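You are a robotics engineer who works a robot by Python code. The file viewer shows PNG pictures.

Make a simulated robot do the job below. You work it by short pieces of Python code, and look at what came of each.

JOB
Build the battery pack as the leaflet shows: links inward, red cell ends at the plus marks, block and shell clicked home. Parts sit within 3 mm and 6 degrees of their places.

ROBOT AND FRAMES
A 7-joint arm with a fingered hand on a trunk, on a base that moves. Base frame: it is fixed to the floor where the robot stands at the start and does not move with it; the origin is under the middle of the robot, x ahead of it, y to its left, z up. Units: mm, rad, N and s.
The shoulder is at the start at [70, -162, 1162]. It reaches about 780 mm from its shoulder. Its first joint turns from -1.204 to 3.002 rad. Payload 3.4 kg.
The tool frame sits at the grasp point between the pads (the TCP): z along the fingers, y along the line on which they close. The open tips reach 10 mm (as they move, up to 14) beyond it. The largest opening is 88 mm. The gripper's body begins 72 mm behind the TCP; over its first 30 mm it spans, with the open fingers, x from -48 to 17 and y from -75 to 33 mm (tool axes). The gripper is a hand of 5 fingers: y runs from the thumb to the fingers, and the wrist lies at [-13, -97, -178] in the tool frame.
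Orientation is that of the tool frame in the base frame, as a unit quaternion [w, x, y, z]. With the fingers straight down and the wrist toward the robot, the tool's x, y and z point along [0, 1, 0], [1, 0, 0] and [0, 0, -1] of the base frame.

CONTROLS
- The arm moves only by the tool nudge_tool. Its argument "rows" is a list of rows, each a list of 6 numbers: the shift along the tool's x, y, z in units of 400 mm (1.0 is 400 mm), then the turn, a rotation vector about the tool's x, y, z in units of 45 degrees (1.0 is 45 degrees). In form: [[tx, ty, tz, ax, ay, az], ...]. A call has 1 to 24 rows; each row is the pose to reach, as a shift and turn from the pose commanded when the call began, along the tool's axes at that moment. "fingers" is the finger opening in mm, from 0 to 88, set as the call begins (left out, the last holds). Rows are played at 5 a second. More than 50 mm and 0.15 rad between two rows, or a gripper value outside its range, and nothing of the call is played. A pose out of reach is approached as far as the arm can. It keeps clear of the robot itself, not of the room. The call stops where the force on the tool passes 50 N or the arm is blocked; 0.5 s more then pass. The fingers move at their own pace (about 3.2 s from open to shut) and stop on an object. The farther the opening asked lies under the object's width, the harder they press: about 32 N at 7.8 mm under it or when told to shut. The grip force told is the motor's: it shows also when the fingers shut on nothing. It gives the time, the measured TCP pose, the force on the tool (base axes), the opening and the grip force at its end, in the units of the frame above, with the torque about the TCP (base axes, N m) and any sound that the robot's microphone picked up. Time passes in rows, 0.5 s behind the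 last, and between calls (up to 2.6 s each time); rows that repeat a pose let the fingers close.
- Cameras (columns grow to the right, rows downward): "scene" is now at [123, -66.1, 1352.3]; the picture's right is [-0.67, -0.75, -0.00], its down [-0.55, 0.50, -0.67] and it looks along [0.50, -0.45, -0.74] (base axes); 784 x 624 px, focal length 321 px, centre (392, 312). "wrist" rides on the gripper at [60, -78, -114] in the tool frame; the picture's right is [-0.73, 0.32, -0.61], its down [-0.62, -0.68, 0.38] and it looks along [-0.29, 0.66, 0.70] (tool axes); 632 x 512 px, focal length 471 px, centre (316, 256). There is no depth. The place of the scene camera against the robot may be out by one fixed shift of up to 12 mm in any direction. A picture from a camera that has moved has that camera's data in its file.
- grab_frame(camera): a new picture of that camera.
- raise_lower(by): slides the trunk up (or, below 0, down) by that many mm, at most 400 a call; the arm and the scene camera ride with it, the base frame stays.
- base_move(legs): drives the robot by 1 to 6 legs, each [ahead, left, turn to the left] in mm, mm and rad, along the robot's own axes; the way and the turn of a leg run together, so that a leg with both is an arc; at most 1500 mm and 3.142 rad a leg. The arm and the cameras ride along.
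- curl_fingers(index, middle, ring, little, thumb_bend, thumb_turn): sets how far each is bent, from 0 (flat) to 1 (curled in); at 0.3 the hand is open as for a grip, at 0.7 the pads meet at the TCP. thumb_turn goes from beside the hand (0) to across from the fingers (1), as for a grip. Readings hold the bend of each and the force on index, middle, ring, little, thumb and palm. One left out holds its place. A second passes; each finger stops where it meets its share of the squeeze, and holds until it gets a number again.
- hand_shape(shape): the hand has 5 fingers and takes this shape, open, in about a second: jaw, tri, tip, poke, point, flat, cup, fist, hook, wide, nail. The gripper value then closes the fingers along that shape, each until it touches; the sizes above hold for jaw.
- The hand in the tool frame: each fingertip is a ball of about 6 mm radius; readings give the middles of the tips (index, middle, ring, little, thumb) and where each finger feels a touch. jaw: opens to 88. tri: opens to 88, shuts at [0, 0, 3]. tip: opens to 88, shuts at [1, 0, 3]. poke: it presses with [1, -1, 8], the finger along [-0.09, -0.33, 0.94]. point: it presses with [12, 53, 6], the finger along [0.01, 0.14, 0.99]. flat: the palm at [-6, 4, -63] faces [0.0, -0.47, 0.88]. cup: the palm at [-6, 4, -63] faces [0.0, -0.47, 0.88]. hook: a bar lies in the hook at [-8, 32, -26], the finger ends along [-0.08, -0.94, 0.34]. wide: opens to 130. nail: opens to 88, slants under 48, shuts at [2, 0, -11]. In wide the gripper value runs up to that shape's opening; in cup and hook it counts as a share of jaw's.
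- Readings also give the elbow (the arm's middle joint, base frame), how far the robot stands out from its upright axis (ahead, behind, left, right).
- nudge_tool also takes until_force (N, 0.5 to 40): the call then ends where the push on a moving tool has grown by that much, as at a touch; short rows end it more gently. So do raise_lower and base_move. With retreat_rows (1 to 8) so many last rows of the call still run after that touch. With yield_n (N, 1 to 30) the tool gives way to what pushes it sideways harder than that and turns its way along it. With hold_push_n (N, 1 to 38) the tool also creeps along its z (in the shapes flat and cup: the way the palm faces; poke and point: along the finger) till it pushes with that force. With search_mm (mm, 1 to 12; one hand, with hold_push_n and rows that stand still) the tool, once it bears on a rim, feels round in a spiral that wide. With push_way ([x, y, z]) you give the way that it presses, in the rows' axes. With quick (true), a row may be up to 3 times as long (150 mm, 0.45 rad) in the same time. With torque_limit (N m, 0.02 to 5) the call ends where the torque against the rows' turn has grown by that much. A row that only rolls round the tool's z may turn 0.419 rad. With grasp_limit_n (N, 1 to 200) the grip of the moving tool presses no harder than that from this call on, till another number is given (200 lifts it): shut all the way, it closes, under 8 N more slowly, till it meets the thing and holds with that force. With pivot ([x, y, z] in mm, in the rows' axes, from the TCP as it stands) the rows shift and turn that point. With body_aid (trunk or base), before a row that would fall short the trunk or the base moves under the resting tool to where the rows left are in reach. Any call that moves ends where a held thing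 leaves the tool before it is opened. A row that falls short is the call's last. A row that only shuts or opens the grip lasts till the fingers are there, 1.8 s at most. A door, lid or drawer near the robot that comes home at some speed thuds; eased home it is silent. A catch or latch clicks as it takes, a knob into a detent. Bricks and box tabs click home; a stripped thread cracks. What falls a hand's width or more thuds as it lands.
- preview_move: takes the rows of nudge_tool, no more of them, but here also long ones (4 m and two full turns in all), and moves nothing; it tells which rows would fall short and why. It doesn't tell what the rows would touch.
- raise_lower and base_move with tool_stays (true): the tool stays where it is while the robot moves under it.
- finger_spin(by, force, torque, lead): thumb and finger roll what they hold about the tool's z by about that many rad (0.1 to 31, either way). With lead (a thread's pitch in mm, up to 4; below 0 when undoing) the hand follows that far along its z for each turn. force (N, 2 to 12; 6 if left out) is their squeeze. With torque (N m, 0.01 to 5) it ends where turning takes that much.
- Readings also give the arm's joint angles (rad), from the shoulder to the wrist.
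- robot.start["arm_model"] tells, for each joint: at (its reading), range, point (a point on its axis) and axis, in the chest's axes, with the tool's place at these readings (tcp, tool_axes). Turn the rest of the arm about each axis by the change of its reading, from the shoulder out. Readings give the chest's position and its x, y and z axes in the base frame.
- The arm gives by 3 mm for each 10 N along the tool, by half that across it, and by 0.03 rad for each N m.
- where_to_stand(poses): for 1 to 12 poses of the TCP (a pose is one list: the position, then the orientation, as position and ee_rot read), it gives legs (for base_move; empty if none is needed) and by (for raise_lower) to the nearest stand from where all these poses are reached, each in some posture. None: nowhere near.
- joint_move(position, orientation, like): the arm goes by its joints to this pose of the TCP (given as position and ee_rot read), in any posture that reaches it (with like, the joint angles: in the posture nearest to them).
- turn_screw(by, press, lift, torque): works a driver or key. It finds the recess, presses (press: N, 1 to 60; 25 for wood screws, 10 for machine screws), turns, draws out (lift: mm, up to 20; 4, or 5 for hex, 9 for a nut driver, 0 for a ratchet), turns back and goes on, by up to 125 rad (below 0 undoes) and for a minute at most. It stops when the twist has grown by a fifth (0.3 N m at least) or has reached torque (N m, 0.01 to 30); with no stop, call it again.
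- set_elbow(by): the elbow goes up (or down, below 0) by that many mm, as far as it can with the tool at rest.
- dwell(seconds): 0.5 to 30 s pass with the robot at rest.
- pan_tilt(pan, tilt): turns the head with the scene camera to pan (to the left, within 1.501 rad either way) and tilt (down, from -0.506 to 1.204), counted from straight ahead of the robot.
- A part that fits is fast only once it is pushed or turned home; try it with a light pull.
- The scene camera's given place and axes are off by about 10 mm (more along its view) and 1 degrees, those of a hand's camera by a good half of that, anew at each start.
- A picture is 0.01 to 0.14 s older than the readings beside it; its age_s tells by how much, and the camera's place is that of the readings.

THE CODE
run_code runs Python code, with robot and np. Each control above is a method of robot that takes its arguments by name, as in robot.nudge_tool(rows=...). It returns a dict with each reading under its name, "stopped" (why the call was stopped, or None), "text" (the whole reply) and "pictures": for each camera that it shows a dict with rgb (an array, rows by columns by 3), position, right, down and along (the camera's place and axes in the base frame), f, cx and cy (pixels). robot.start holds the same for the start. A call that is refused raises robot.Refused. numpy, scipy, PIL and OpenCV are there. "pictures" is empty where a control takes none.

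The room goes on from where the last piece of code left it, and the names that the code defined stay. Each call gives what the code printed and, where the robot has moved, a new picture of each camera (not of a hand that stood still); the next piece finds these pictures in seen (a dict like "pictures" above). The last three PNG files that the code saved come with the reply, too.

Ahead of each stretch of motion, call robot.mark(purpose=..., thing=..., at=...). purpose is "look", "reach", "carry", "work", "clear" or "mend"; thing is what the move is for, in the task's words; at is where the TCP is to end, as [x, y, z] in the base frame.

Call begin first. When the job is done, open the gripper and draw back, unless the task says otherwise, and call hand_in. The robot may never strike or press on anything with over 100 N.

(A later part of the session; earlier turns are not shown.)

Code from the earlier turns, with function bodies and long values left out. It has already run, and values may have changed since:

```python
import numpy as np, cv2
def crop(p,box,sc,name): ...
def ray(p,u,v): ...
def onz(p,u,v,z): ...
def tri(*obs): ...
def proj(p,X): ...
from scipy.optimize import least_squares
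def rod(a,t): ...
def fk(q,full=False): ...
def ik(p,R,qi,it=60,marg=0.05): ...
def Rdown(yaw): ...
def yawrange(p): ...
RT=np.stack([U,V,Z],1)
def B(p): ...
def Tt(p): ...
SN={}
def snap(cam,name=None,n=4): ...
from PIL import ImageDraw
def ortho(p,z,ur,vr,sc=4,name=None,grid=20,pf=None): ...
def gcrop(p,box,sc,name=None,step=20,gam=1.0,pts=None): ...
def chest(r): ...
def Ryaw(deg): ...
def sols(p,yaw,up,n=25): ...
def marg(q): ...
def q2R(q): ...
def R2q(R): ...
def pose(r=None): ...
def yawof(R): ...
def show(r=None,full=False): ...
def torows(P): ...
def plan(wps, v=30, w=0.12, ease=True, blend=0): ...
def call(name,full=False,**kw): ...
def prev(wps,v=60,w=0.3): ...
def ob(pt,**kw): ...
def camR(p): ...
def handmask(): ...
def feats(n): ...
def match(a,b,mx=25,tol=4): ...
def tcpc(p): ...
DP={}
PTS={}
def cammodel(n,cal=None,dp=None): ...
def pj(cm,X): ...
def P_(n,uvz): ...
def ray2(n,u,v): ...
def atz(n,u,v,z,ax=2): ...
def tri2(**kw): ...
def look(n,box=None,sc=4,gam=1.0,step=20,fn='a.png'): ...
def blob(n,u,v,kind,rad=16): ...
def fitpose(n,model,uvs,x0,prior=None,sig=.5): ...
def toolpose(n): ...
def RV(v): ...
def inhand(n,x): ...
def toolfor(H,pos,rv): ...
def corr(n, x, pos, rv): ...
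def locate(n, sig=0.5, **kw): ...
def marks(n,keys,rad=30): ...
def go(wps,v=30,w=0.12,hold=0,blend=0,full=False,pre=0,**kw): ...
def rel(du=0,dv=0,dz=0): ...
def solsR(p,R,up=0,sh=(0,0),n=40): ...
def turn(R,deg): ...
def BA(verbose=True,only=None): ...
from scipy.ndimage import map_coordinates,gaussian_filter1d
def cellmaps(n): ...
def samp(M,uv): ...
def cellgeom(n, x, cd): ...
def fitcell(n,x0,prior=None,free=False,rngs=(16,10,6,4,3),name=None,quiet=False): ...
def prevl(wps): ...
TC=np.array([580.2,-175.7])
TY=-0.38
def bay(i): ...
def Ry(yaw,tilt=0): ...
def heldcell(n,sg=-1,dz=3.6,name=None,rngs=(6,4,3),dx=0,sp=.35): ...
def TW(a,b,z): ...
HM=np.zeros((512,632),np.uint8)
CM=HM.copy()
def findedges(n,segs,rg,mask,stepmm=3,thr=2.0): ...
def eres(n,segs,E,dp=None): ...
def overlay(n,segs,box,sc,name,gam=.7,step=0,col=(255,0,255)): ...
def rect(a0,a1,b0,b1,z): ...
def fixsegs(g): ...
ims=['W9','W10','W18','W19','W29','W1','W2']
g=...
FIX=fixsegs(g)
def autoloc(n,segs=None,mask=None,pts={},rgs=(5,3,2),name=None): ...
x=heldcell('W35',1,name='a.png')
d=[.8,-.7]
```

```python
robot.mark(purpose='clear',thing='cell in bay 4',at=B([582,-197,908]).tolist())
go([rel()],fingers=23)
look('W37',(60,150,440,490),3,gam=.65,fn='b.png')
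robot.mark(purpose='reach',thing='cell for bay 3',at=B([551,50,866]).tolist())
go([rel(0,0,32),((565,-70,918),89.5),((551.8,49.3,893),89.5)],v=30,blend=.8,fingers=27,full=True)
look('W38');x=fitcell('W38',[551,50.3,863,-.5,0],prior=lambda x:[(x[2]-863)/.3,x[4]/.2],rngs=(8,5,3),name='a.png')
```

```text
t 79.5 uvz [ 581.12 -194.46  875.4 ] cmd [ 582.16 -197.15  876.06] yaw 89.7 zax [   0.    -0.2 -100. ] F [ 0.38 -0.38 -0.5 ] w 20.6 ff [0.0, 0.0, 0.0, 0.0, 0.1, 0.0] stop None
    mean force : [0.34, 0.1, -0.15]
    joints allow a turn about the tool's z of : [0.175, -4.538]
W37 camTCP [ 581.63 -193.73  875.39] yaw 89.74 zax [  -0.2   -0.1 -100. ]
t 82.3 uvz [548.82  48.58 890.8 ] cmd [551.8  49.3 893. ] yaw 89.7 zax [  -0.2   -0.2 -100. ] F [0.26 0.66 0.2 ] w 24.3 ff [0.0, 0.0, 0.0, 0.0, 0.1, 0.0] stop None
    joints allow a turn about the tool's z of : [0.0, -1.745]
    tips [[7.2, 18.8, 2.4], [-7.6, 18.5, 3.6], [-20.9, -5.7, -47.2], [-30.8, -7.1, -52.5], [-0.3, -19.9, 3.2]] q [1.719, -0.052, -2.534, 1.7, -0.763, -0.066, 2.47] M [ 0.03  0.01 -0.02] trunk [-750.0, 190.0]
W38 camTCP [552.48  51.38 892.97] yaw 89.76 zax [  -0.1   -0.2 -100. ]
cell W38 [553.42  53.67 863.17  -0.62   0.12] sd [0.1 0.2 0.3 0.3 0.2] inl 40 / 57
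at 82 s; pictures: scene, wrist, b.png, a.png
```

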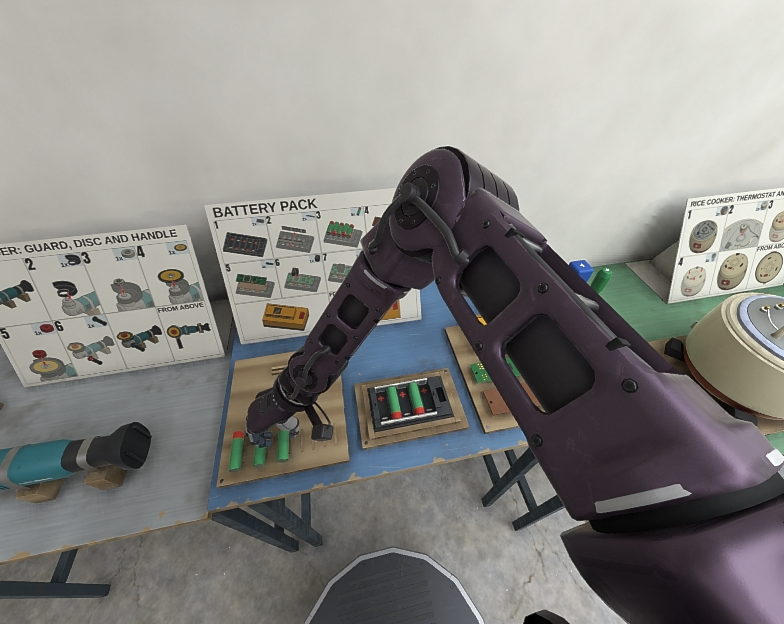

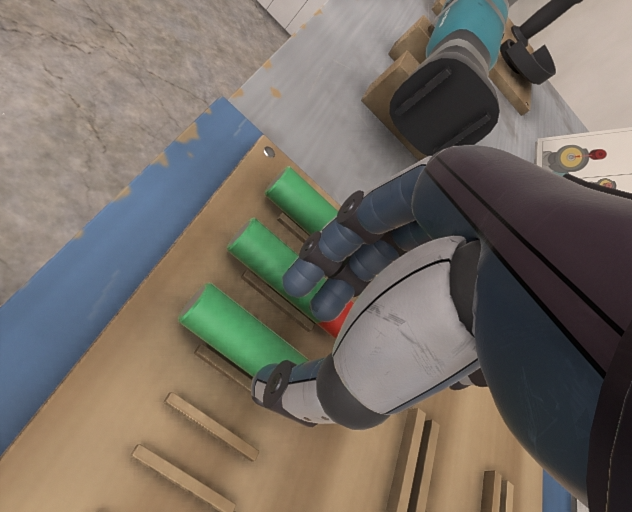

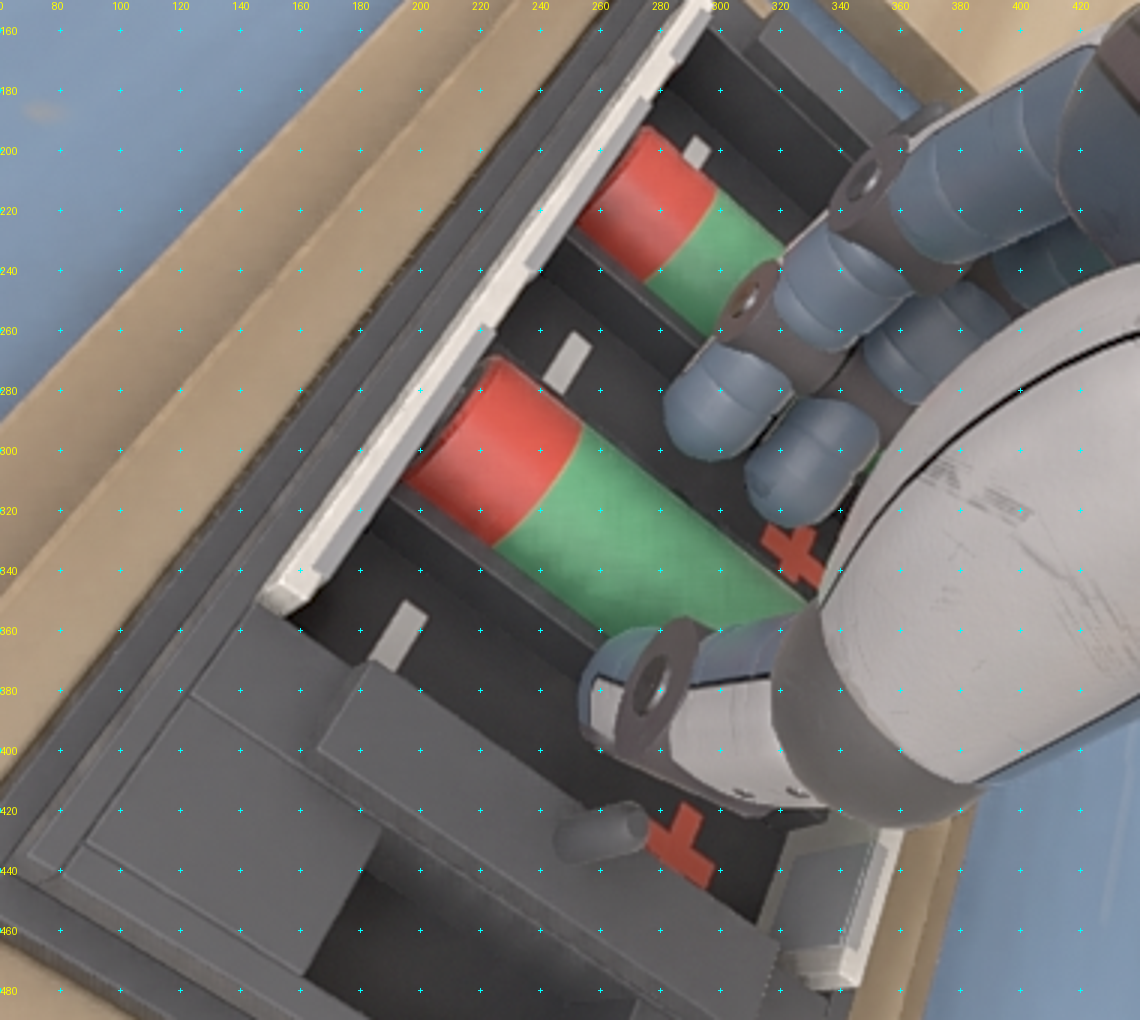

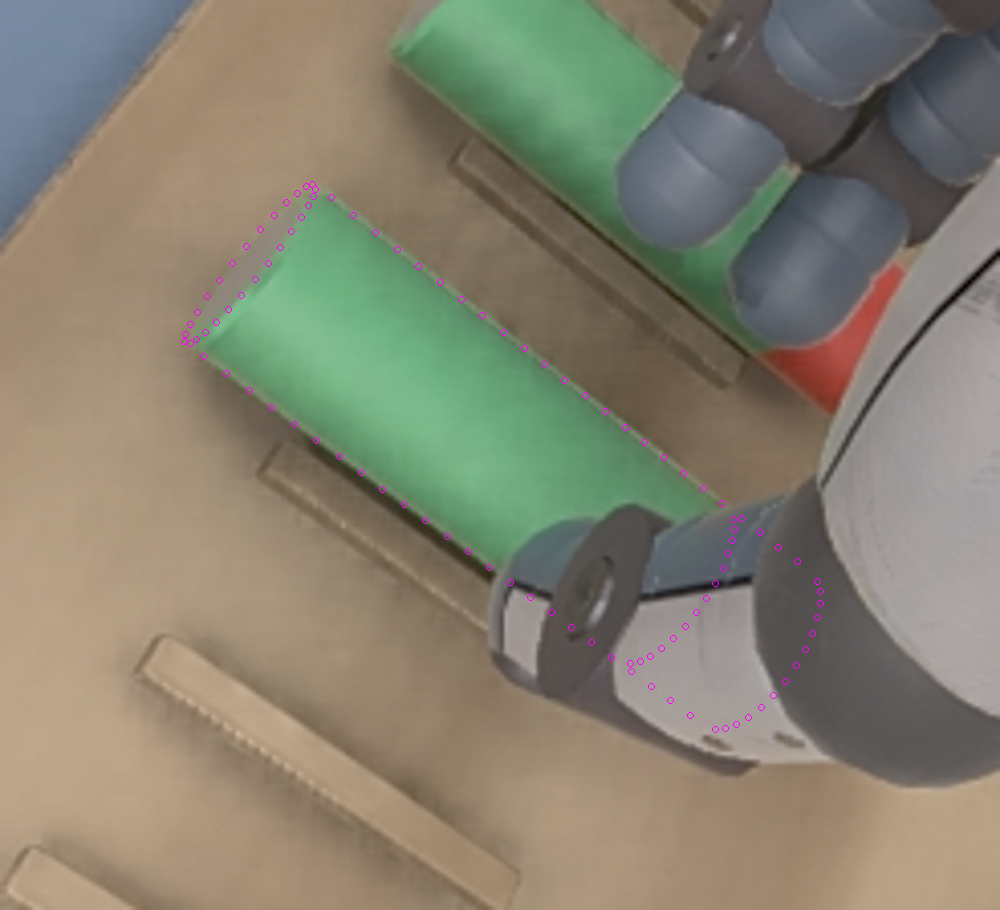

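```python
gb=np.array([-78.5,169.5,116.8,336,854.2])
ims=['W3','W4','W5','W18','W1','W2']
for rg in(8,5,3,2):
    E={n:findedges(n,rect(*gb),rg,CM,thr=3) for n in ims}
    gb=least_squares(lambda g:np.concatenate([eres(n,rect(*g),E[n]) for n in ims]),gb,loss='cauchy',f_scale=rg/4).x
print(gb);BL=rect(*gb)
autoloc('W38',BL,pts=dict(screwNL=(269,152)),rgs=(8,5,3,2),name='b.png')
x=fitcell('W38',[551,50.3,863,-.5,0],prior=lambda x:[(x[2]-863)/.3,x[4]/.2],rngs=(8,5,3))
for n in('W25','W26','W27'):autoloc(n,BL,rgs=(8,5,3,2))
```

```text
[-79.54 170.58 116.18 335.82 853.72]
loc W38 [-2.16 -2.06 -0.47] [-0.02 -0.01  0.01] inl 46 / 82 pts [ 1.2 -0.3] TCP [550.32  49.32 892.5 ]
cell W38 [551.15  51.38 863.18  -0.46   0.1 ] sd [0.1 0.2 0.3 0.3 0.2] inl 41 / 56
loc W25 [ 0.61 -0.1   1.  ] [-0.01 -0.04  0.03] inl 81 / 107 pts [] TCP [551.4  11.1 895.7]
loc W26 [-0.77 -0.35 -2.1 ] [-0.01 -0.    0.03] inl 79 / 94 pts [] TCP [550.76  10.3  864.64]
loc W27 [ 0.75  0.72 -2.96] [-0.02  0.    0.1 ] inl 75 / 91 pts [] TCP [550.7   11.02 863.7 ]
at 82 s; pictures: b.png
```

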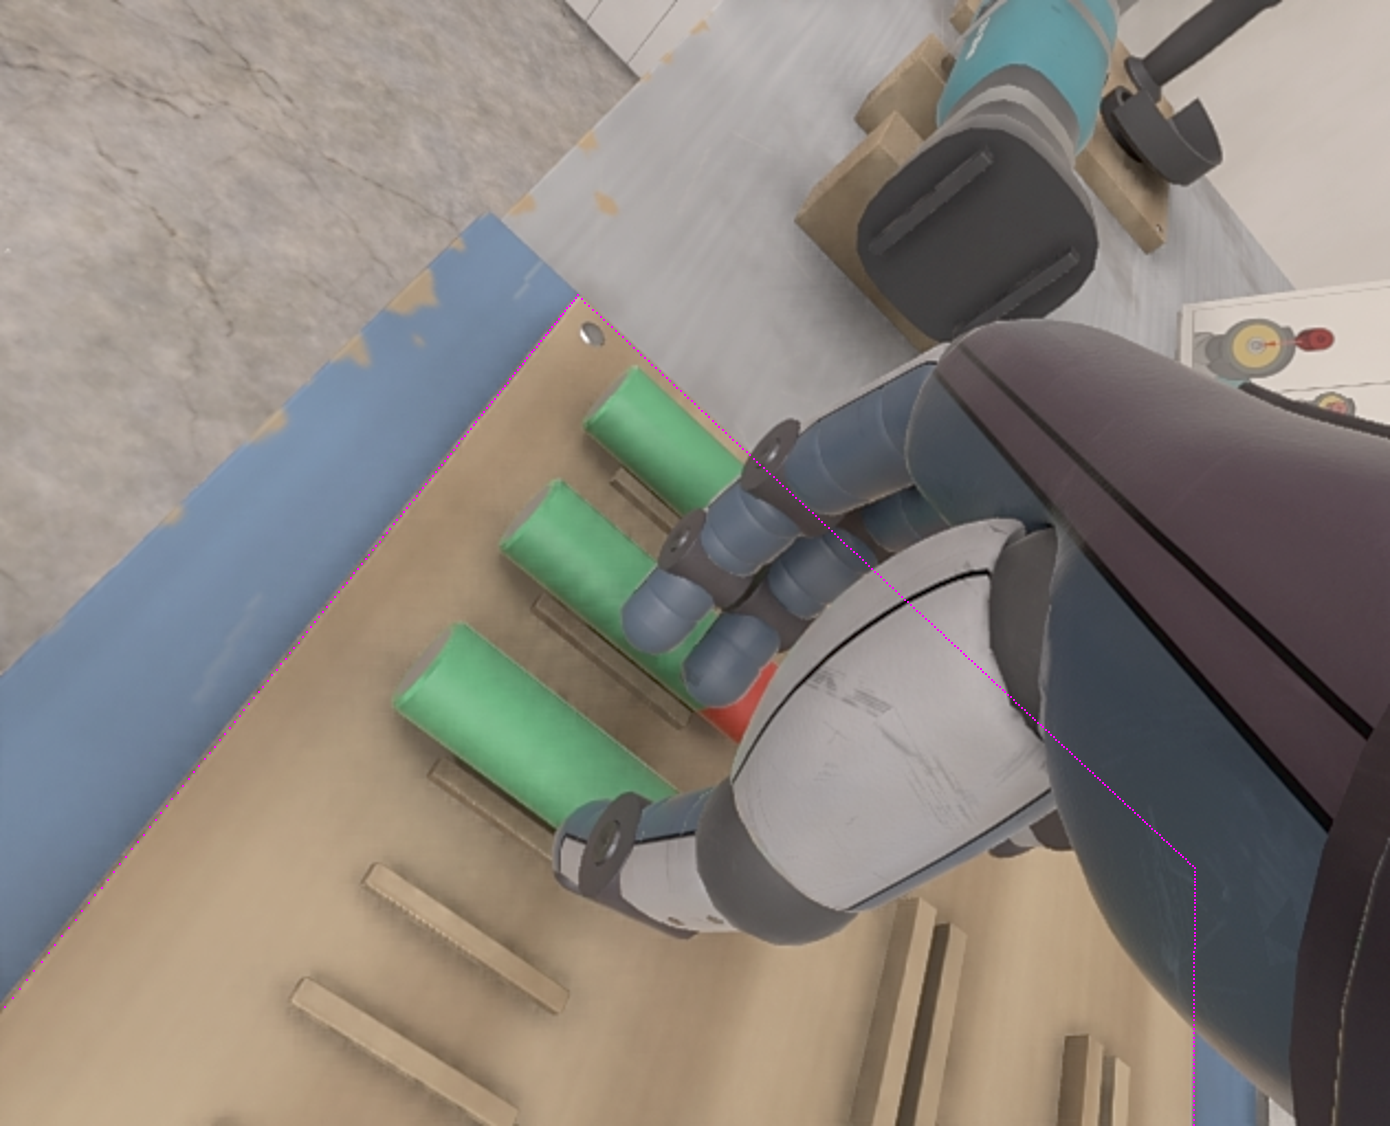

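```python
DP.pop('W26');DP.pop('W27')
p,R=toolpose('W26')
gcrop(SN['W26'],(180,120,420,430),4,'a.png',step=0,gam=.7,pts=[P_('W26',p+R@[-6.9,36.7,-.4])])
for n in('W25','W26','W27','W28'):
    print(toolpose(n)[0])
    for v in (50.3,90.5):fitcell(n,[551,v,863,-.5,0],prior=lambda x:[(x[2]-863)/.2,x[4]/.2],rngs=(8,5,3))
```

```text
[551.4  11.1 895.7]
cell W25 [551.5   50.34 863.05  -0.75   0.15] sd [0.1 0.1 0.2 0.2 0.2] inl 54 / 82
cell W25 [552.55  89.74 862.95  -4.56   0.31] sd [0.1 0.3 0.2 0.6 0.2] inl 33 / 52
[551.52  10.65 866.74]
cell W26 [552.91  48.47 862.95  -7.26   0.23] sd [0.1 0.4 0.2 0.7 0.2] inl 19 / 43
cell W26 [553.32  88.97 863.    -5.59   0.34] sd [0.1 0.4 0.2 0.8 0.2] inl 26 / 50
[549.95  10.3  866.66]
cell W27 [551.74  48.8  862.93  -6.93   0.24] sd [0.1 0.3 0.2 0.6 0.2] inl 17 / 43
cell W27 [551.52  90.01 863.    -2.58   0.21] sd [0.1 0.4 0.2 0.7 0.2] inl 32 / 51
[550.67  10.6  901.35]
cell W28 [552.02  51.32 862.92  -2.22   0.14] sd [0.1 0.2 0.2 0.3 0.2] inl 30 / 52
cell W28 [552.87  90.46 862.93  -3.49   0.22] sd [0.1 0.3 0.2 0.6 0.2] inl 33 / 54
at 82 s; pictures: a.png
```

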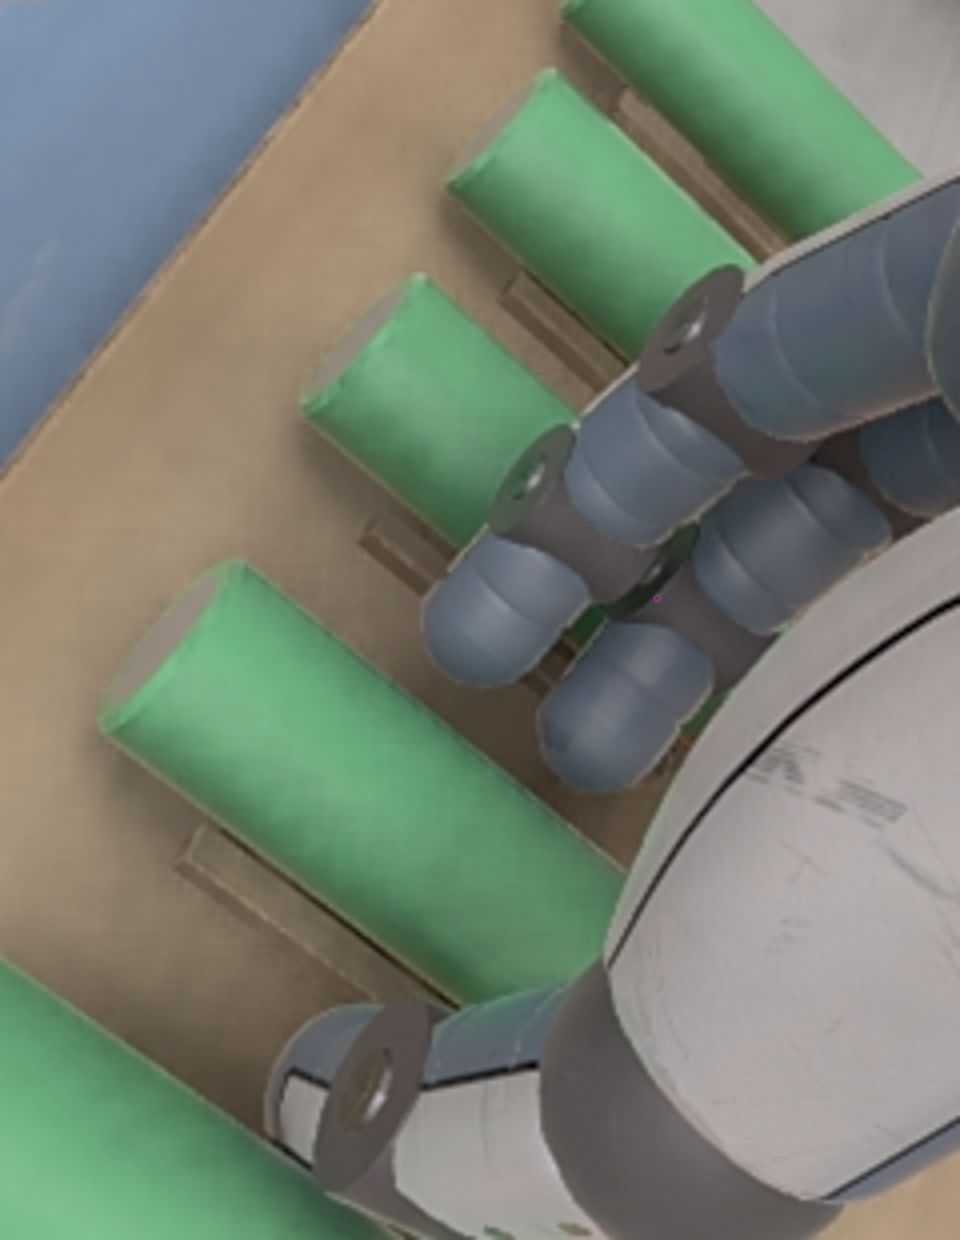

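```python
go([rel(1.2,0,-26.2)],v=12)
go([rel(0,2.6,0)],v=1.3,fingers=0,grasp_limit_n=10,hold=3,full=True)
look('W39');heldcell('W39',-1,name='b.png')
```

```text
t 83.5 uvz [551.64  51.13 866.3 ] cmd [553.   49.3 866.8] yaw 89.7 zax [  -0.2   -0.2 -100. ] F [ 0.13 -1.04  0.6 ] w 24.3 ff [0.1, 0.9, 0.0, 0.0, 0.0, 0.0] stop None
    touch : [None, [-6.9, 36.8, -0.4], None, None, None]
    joints allow a turn about the tool's z of : [0.0, -1.571]
t 85.1 uvz [552.07  52.63 865.7 ] cmd [553.   51.9 866.8] yaw 89.7 zax [  -0.2   -0.2 -100. ] F [-0.57 -0.69  1.  ] w 14.0 ff [4.3, 4.2, 0.1, 0.0, 9.8, 0.0] stop None
    mean force : [-0.74, -1.17, 0.33]
    touch : [[6.6, 9.6, 3.4], [-7.3, 9.0, 3.1], None, None, [-0.6, -9.0, 2.1]]
    joints allow a turn about the tool's z of : [0.0, -1.571]
    tips [[7.1, 13.2, 2.8], [-7.6, 13.2, 2.5], [-20.7, -6.2, -51.1], [-29.8, -5.7, -55.8], [-1.6, -13.2, 2.3]] q [1.63, -0.059, -2.532, 1.614, -0.773, -0.052, 2.438] M [0.01 0.04 0.03] trunk [-749.0, 191.0]
W39 camTCP [552.17  53.57 866.15] yaw 89.67 zax [  -0.4   -0.  -100. ]
cell W39 [551.34  54.32 862.65  -0.43  -0.18] sd [0.1 0.1 0.2 0.3 0.3] inl 32 / 49
   in hand [0.82 0.75 3.5 ] -0.1 0.0
at 85 s; pictures: scene, wrist, b.png
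```

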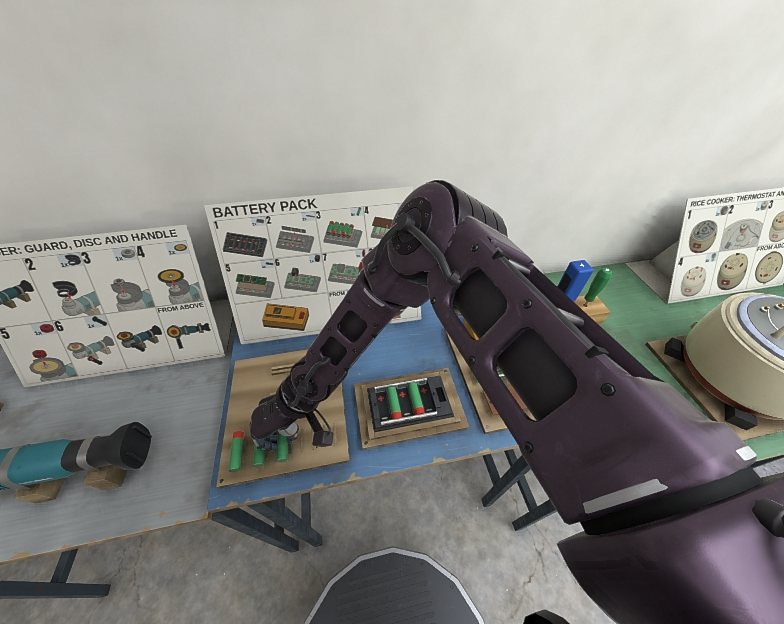

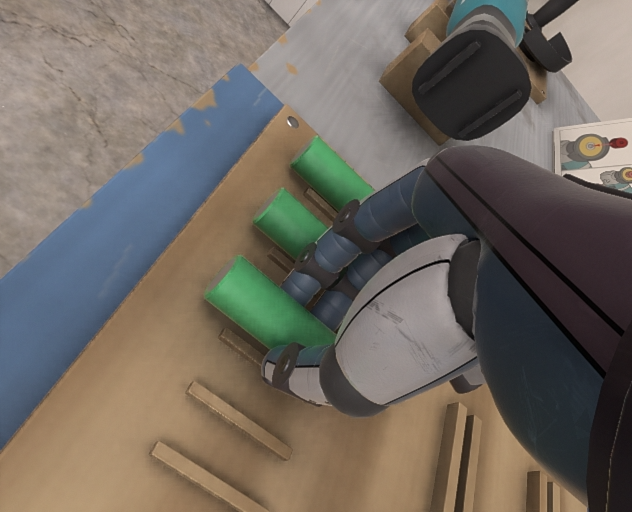

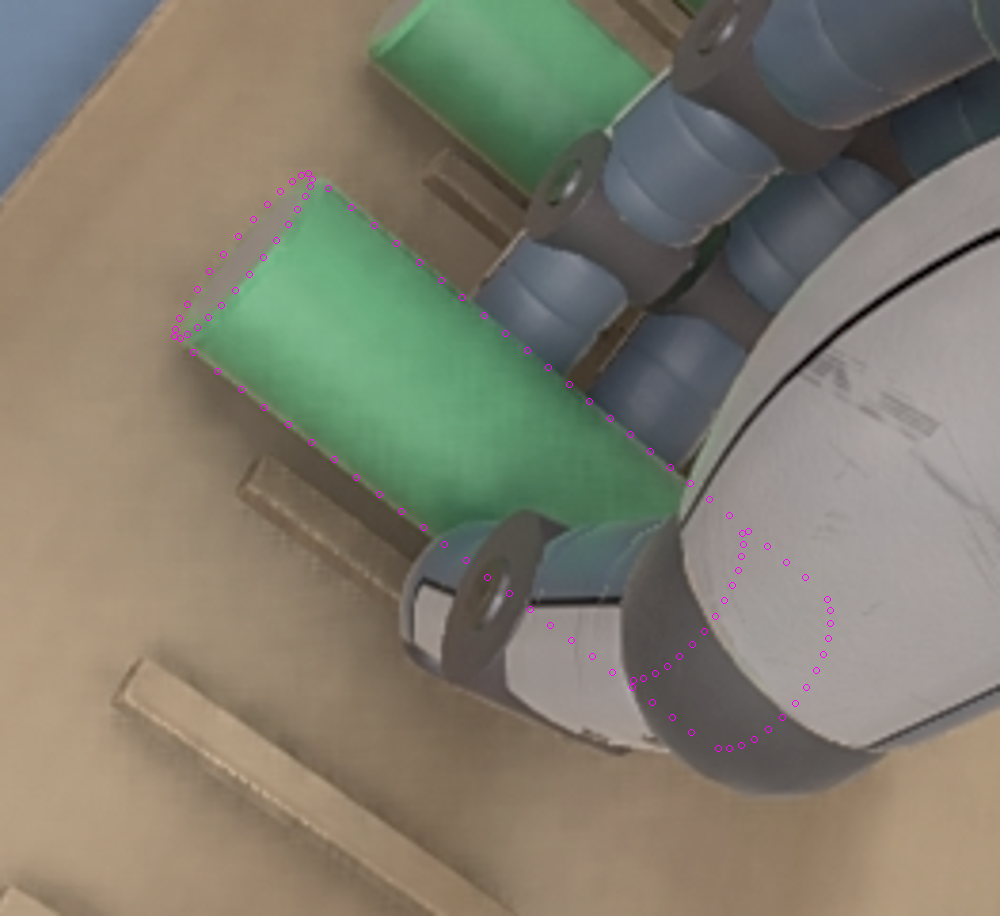

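```python
robot.mark(purpose='carry',thing='cell for bay 3',at=B([*bay(3),883]).tolist())
go([rel(0,0,35),((562,-10,918),89.6),((578,-140,916),89.6),((*(bay(3)+[1.8,-1.5]),900),89.6)],v=26,blend=.8,full=True)
look('W40');autoloc('W40',FIX+BL,name='b.png');x=heldcell('W40',-1,dz=3.0,name='a.png')
```

```text
t 88.0 uvz [ 580.02 -175.06  900.4 ] cmd [ 582.  -177.2  900. ] yaw 89.7 zax [   0.    0. -100.] F [0.23 0.97 0.  ] w 14.6 ff [5.0, 4.2, 0.0, 0.1, 9.2, 0.1] stop None
    touch : [[7.1, 8.9, 2.7], [-7.9, 10.5, 3.0], None, None, [-0.7, -8.9, 2.1]]
    joints allow a turn about the tool's z of : [0.175, -4.712]
    tips [[7.1, 13.2, 2.8], [-7.6, 13.2, 2.5], [-21.1, -3.7, -54.9], [-31.1, -4.8, -58.8], [-1.6, -13.2, 2.3]] q [1.632, 0.759, -2.358, 1.794, -0.848, 0.377, 1.911] M [0. 0. 0.] trunk [-749.0, 191.0]
W40 camTCP [ 579.93 -175.72  901.57] yaw 89.72 zax [  -0.2   -0.1 -100. ]
loc W40 [ 0.08 -0.87 -0.36] [-0.1  -0.    0.04] inl 248 / 261 pts [] TCP [ 580.01 -176.59  901.2 ]
cell W40 [ 579.77 -176.09  898.25   -0.58    0.19] sd [0.1 0.1 0.2 0.3 0.3] inl 27 / 48
   in hand [0.23 0.51 2.96] -0.3 0.3
at 88 s; pictures: scene, wrist, b.png, a.png
```

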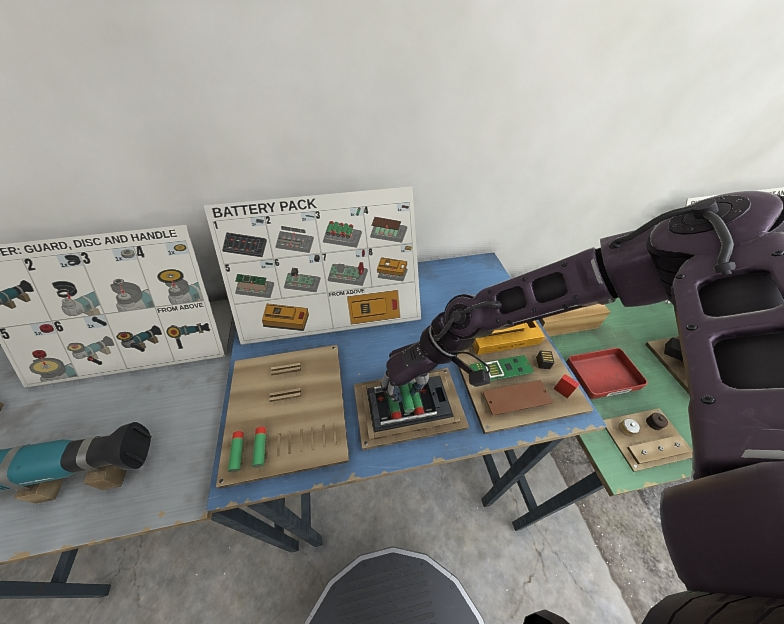

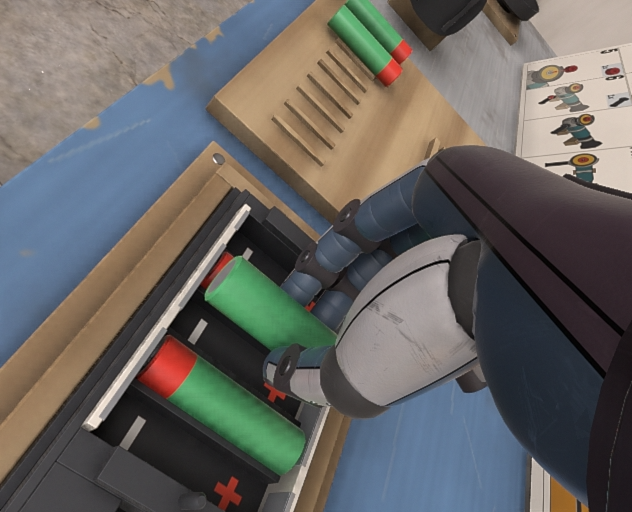

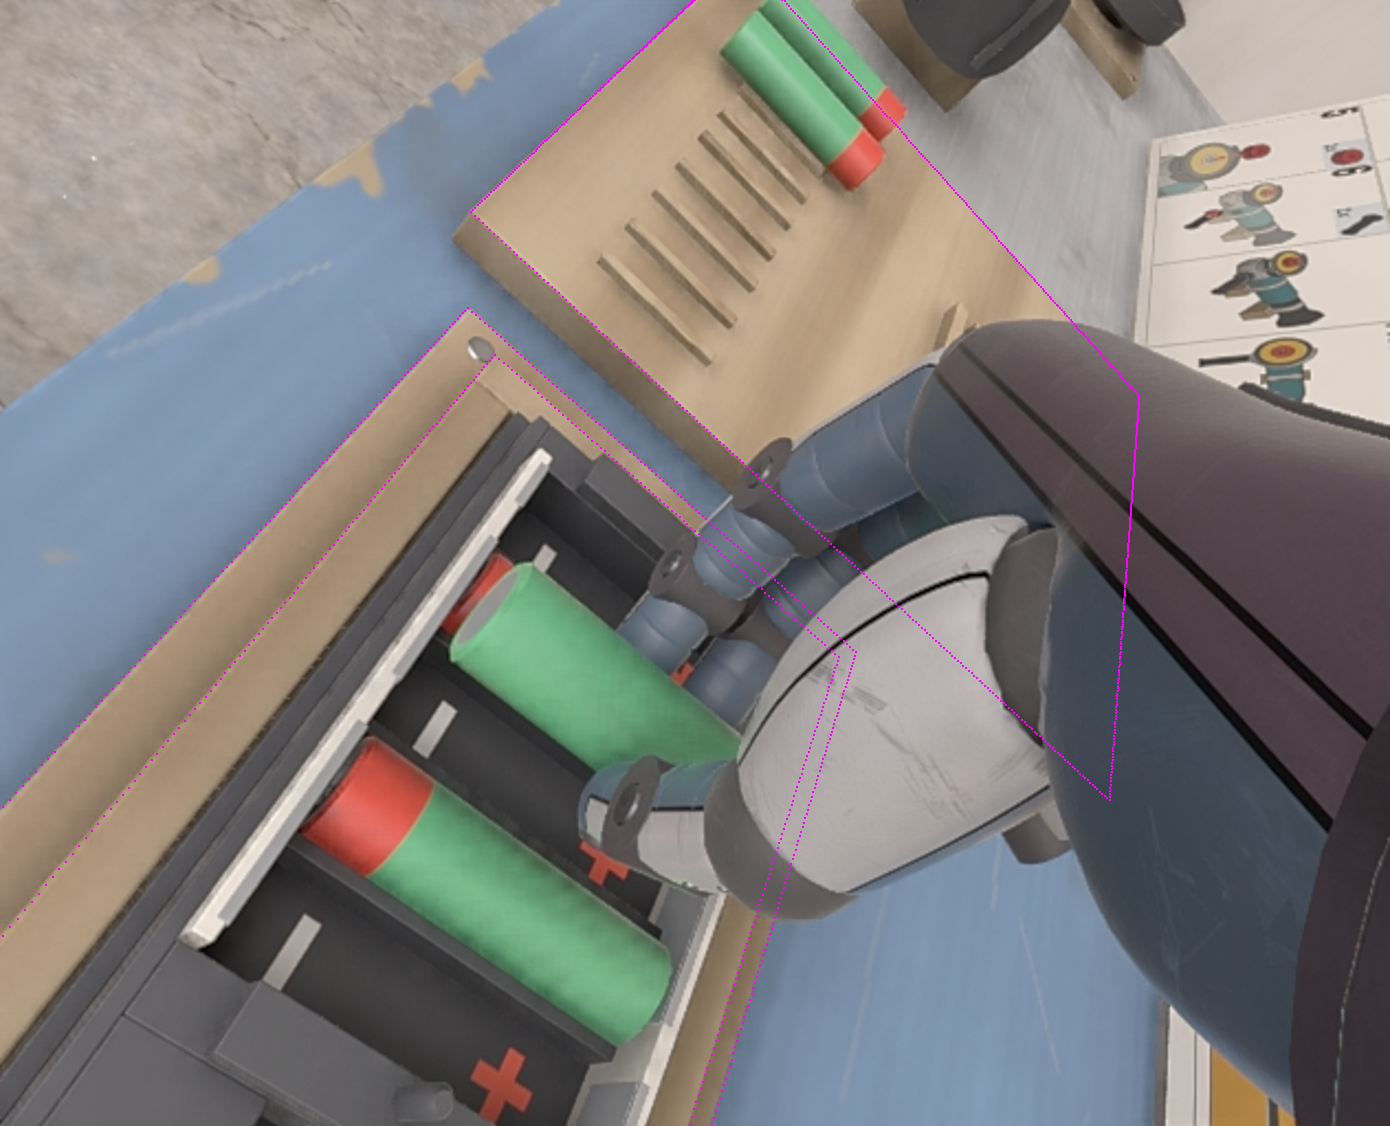

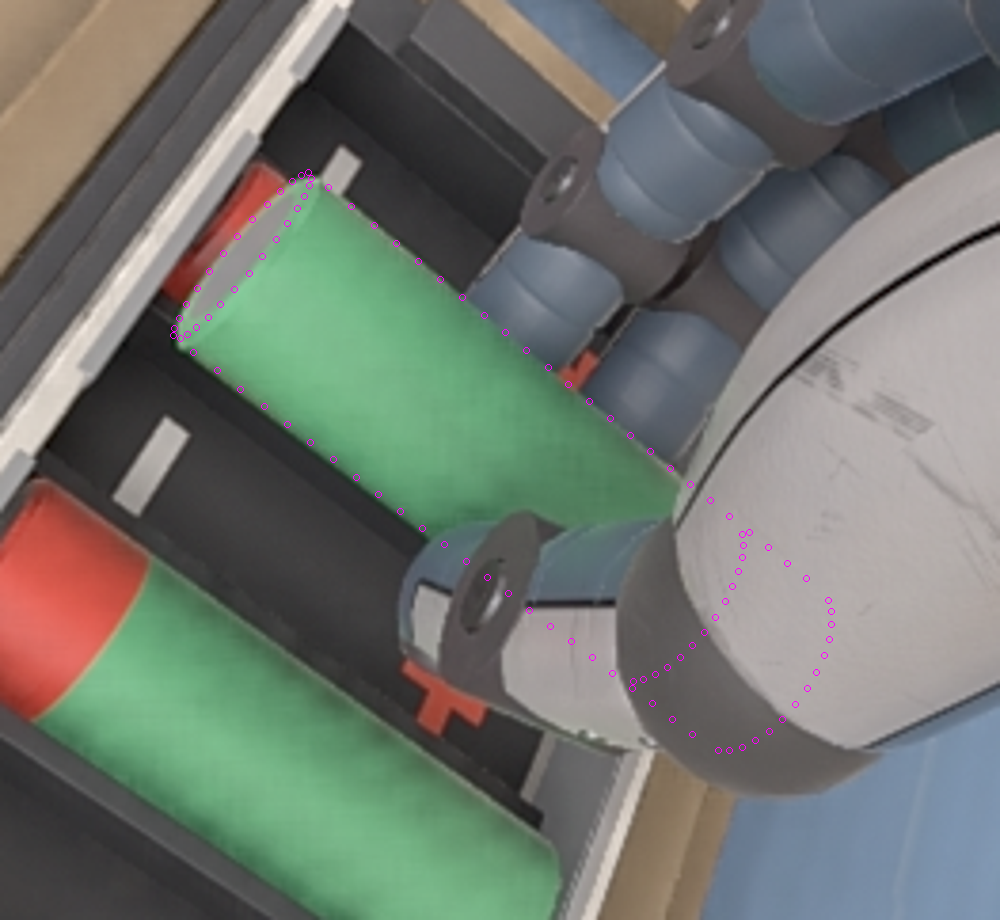

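```python
d=[.1,.2]
go([rel(*d,888-x[2]),rel(*d,878.5-x[2])],v=3.2,until_force=2.5,full=True)
look('W41',(60,150,440,490),3.5,gam=.65)
```

```text
t 90.5 uvz [ 581.33 -174.81  879.7 ] cmd [ 582.1  -177.    881.81] yaw 89.7 zax [   0.    0. -100.] F [0.26 0.66 2.  ] w 15.3 ff [5.5, 6.1, 0.1, 0.0, 11.5, 0.1] stop stopped in row 8: the force on the tool changed by as much as was asked; the commanded pose now lies on the row's line, as far along as the tool got
    touch : [[6.2, 10.1, 3.1], [-8.0, 10.2, 4.8], None, None, [-0.2, -9.8, 4.3]]
    joints allow a turn about the tool's z of : [0.175, -4.712]
    stopped in row 8 : the force on the tool changed by as much as was asked; the commanded pose now lies on the row's line, as far along as the tool got
    tips [[7.1, 13.2, 2.8], [-8.3, 14.3, 3.4], [-21.1, -3.7, -54.9], [-31.1, -4.8, -58.8], [-1.2, -12.2, 1.6]] q [1.522, 0.766, -2.271, 1.74, -0.932, 0.401, 1.937] M [-0.01  0.02 -0.01] trunk [-750.0, 190.0]
W41 camTCP [ 581.48 -175.17  880.76] yaw 89.77 zax [  -0.2   -0.1 -100. ]
at 92 s; pictures: scene, wrist, a.png
```

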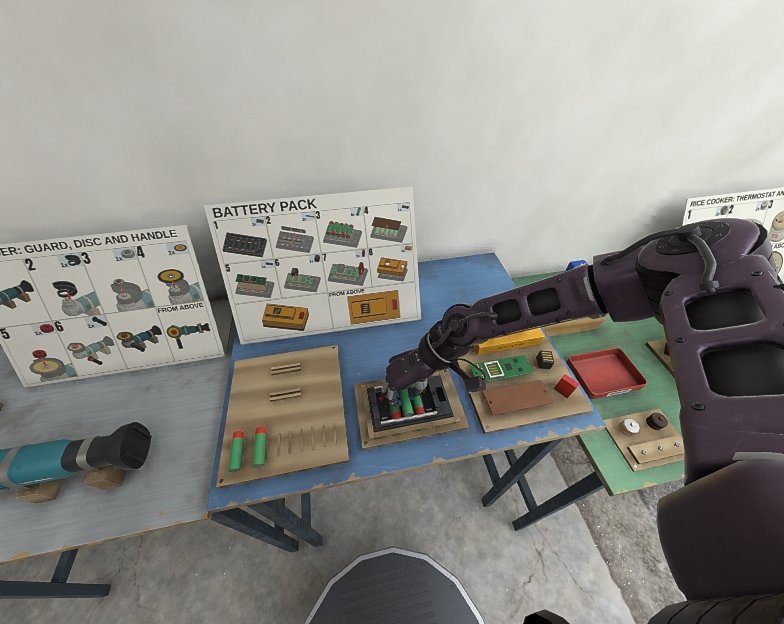

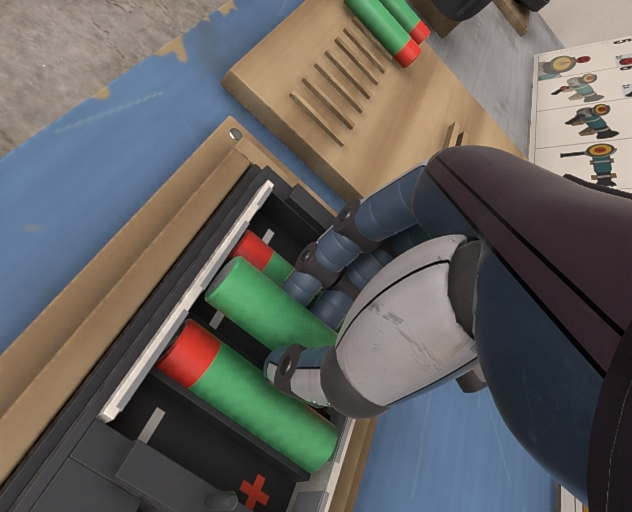

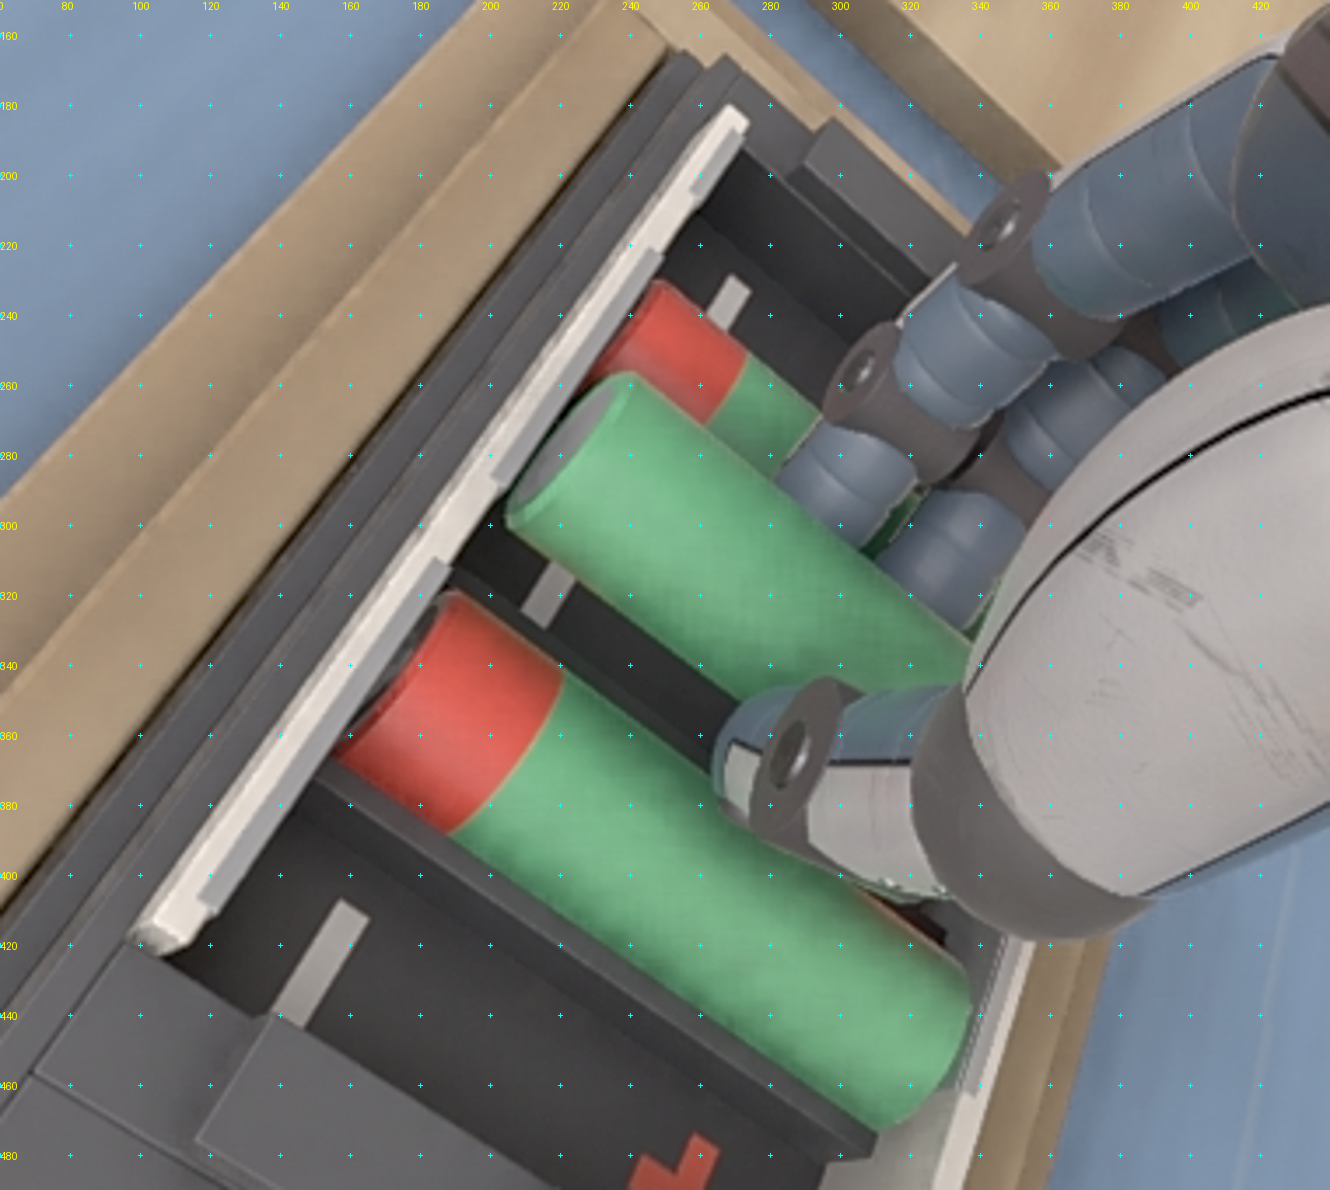

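```python
robot.mark(purpose='clear',thing='cell in bay 3',at=B([582,-177,910]).tolist())
go([rel(0,0,2.2)],fingers=22)
look('W42',(60,150,440,490),3,gam=.65,fn='b.png')
```

```text
t 92.5 uvz [ 580.26 -175.61  882.5 ] cmd [ 582.1  -177.    884.01] yaw 89.7 zax [  -0.2   -0.2 -100. ] F [-0.35  1.05  1.4 ] w 20.7 ff [0.3, 0.0, 0.0, 0.1, 0.8, 0.0] stop None
    touch : [None, None, None, None, [0.5, -16.9, 10.1]]
    joints allow a turn about the tool's z of : [0.175, -4.712]
W42 camTCP [ 581.13 -175.61  883.16] yaw 89.77 zax [  -0.3    0.1 -100. ]
at 93 s; pictures: scene, wrist, b.png
```

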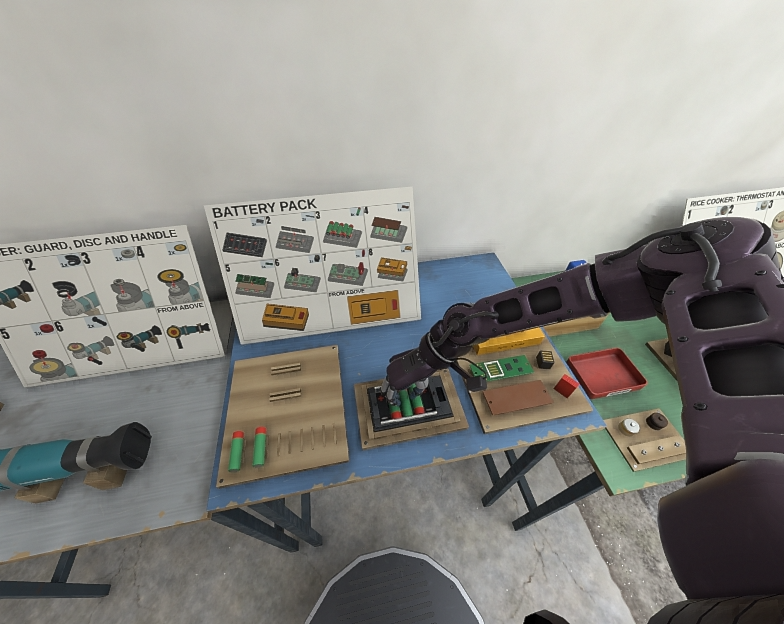

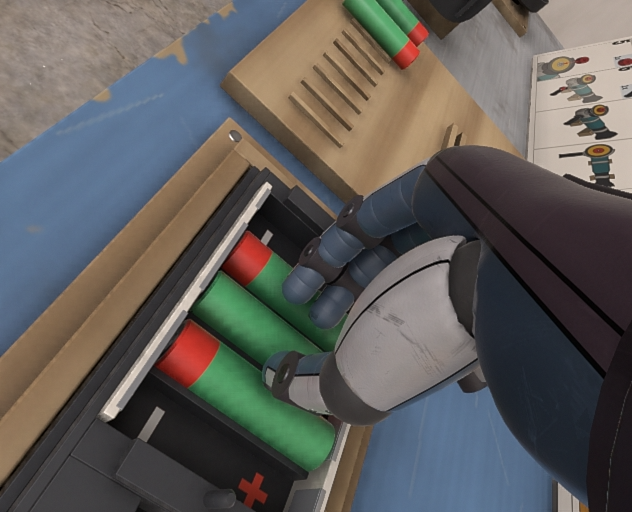

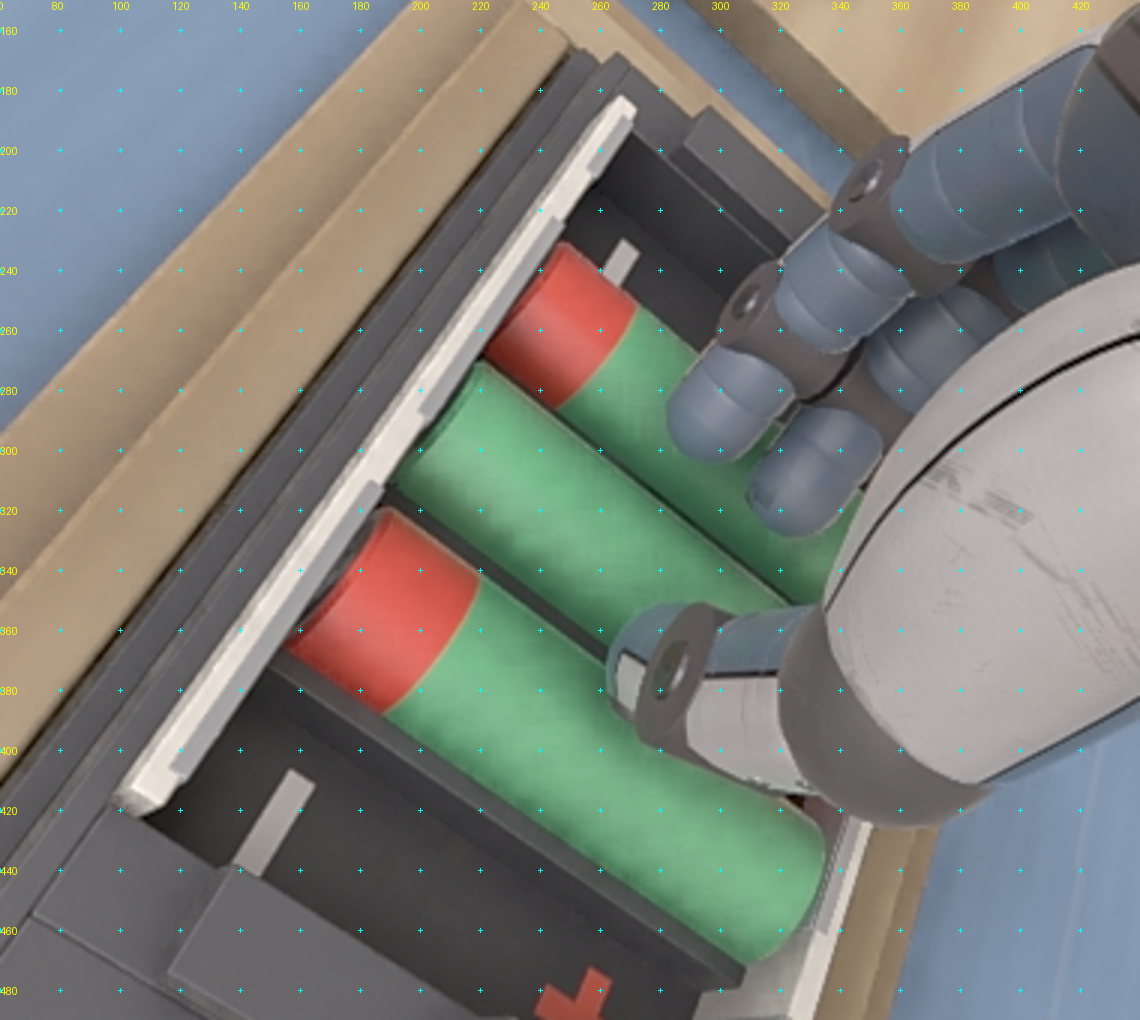

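```python
robot.mark(purpose='reach',thing='cell for bay 5',at=B([564,89,866]).tolist())
path=[rel(0,0,26),((572,-40,918),89.5),((564.8,87.5,893),89.5)]
r=prev(path+[((564.8,87.5,866),89.5)],v=30)
if 'every row' in r['text']:
    go(path,v=30,blend=.8,fingers=26,full=True)
    look('W43');autoloc('W43',BL,rgs=(8,5,3,2));x=fitcell('W43',[551.5,90.5,863,-.5,0],prior=lambda x:[(x[2]-863)/.3,x[4]/.2],rngs=(8,5,3),name='a.png')
```

```text
11 every row is in reach
fingertips at the last pose, as now bent (base frame): [[552.0, -128.0, 861.0], [566.0, -134.0, 861.0], [570.0, -157.0, 919.0], [578.0, -162.0, 923.0], [547.0, -158.0, 862.0]]
t 95.7 uvz [565.42  90.61 892.6 ] cmd [564.8  87.5 893. ] yaw 89.7 zax [  -0.2   -0.2 -100. ] F [-0.19 -0.3   0.1 ] w 26.6 ff [0.0, 0.0, 0.1, 0.0, 0.0, 0.0] stop None
    joints allow a turn about the tool's z of : [0.0, -1.222]
    tips [[6.9, 18.3, 2.7], [-7.7, 18.2, 3.0], [-20.6, -6.2, -47.0], [-30.0, -5.6, -52.3], [-0.7, -19.1, 2.5]] q [1.655, -0.115, -2.456, 1.529, -0.852, 0.051, 2.576] M [ 0.04 -0.02 -0.03] trunk [-750.0, 190.0]
W43 camTCP [566.03  89.68 891.64] yaw 89.72 zax [  -0.3   -0.2 -100. ]
loc W43 [-0.58 -0.71  0.73] [-0.   -0.03  0.04] inl 69 / 71 pts [] TCP [565.45  88.97 892.37]
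cell W43 [551.88  90.78 863.29  -0.88   0.21] sd [0.1 0.1 0.2 0.2 0.2] inl 54 / 79
at 96 s; pictures: scene, wrist, a.png
```

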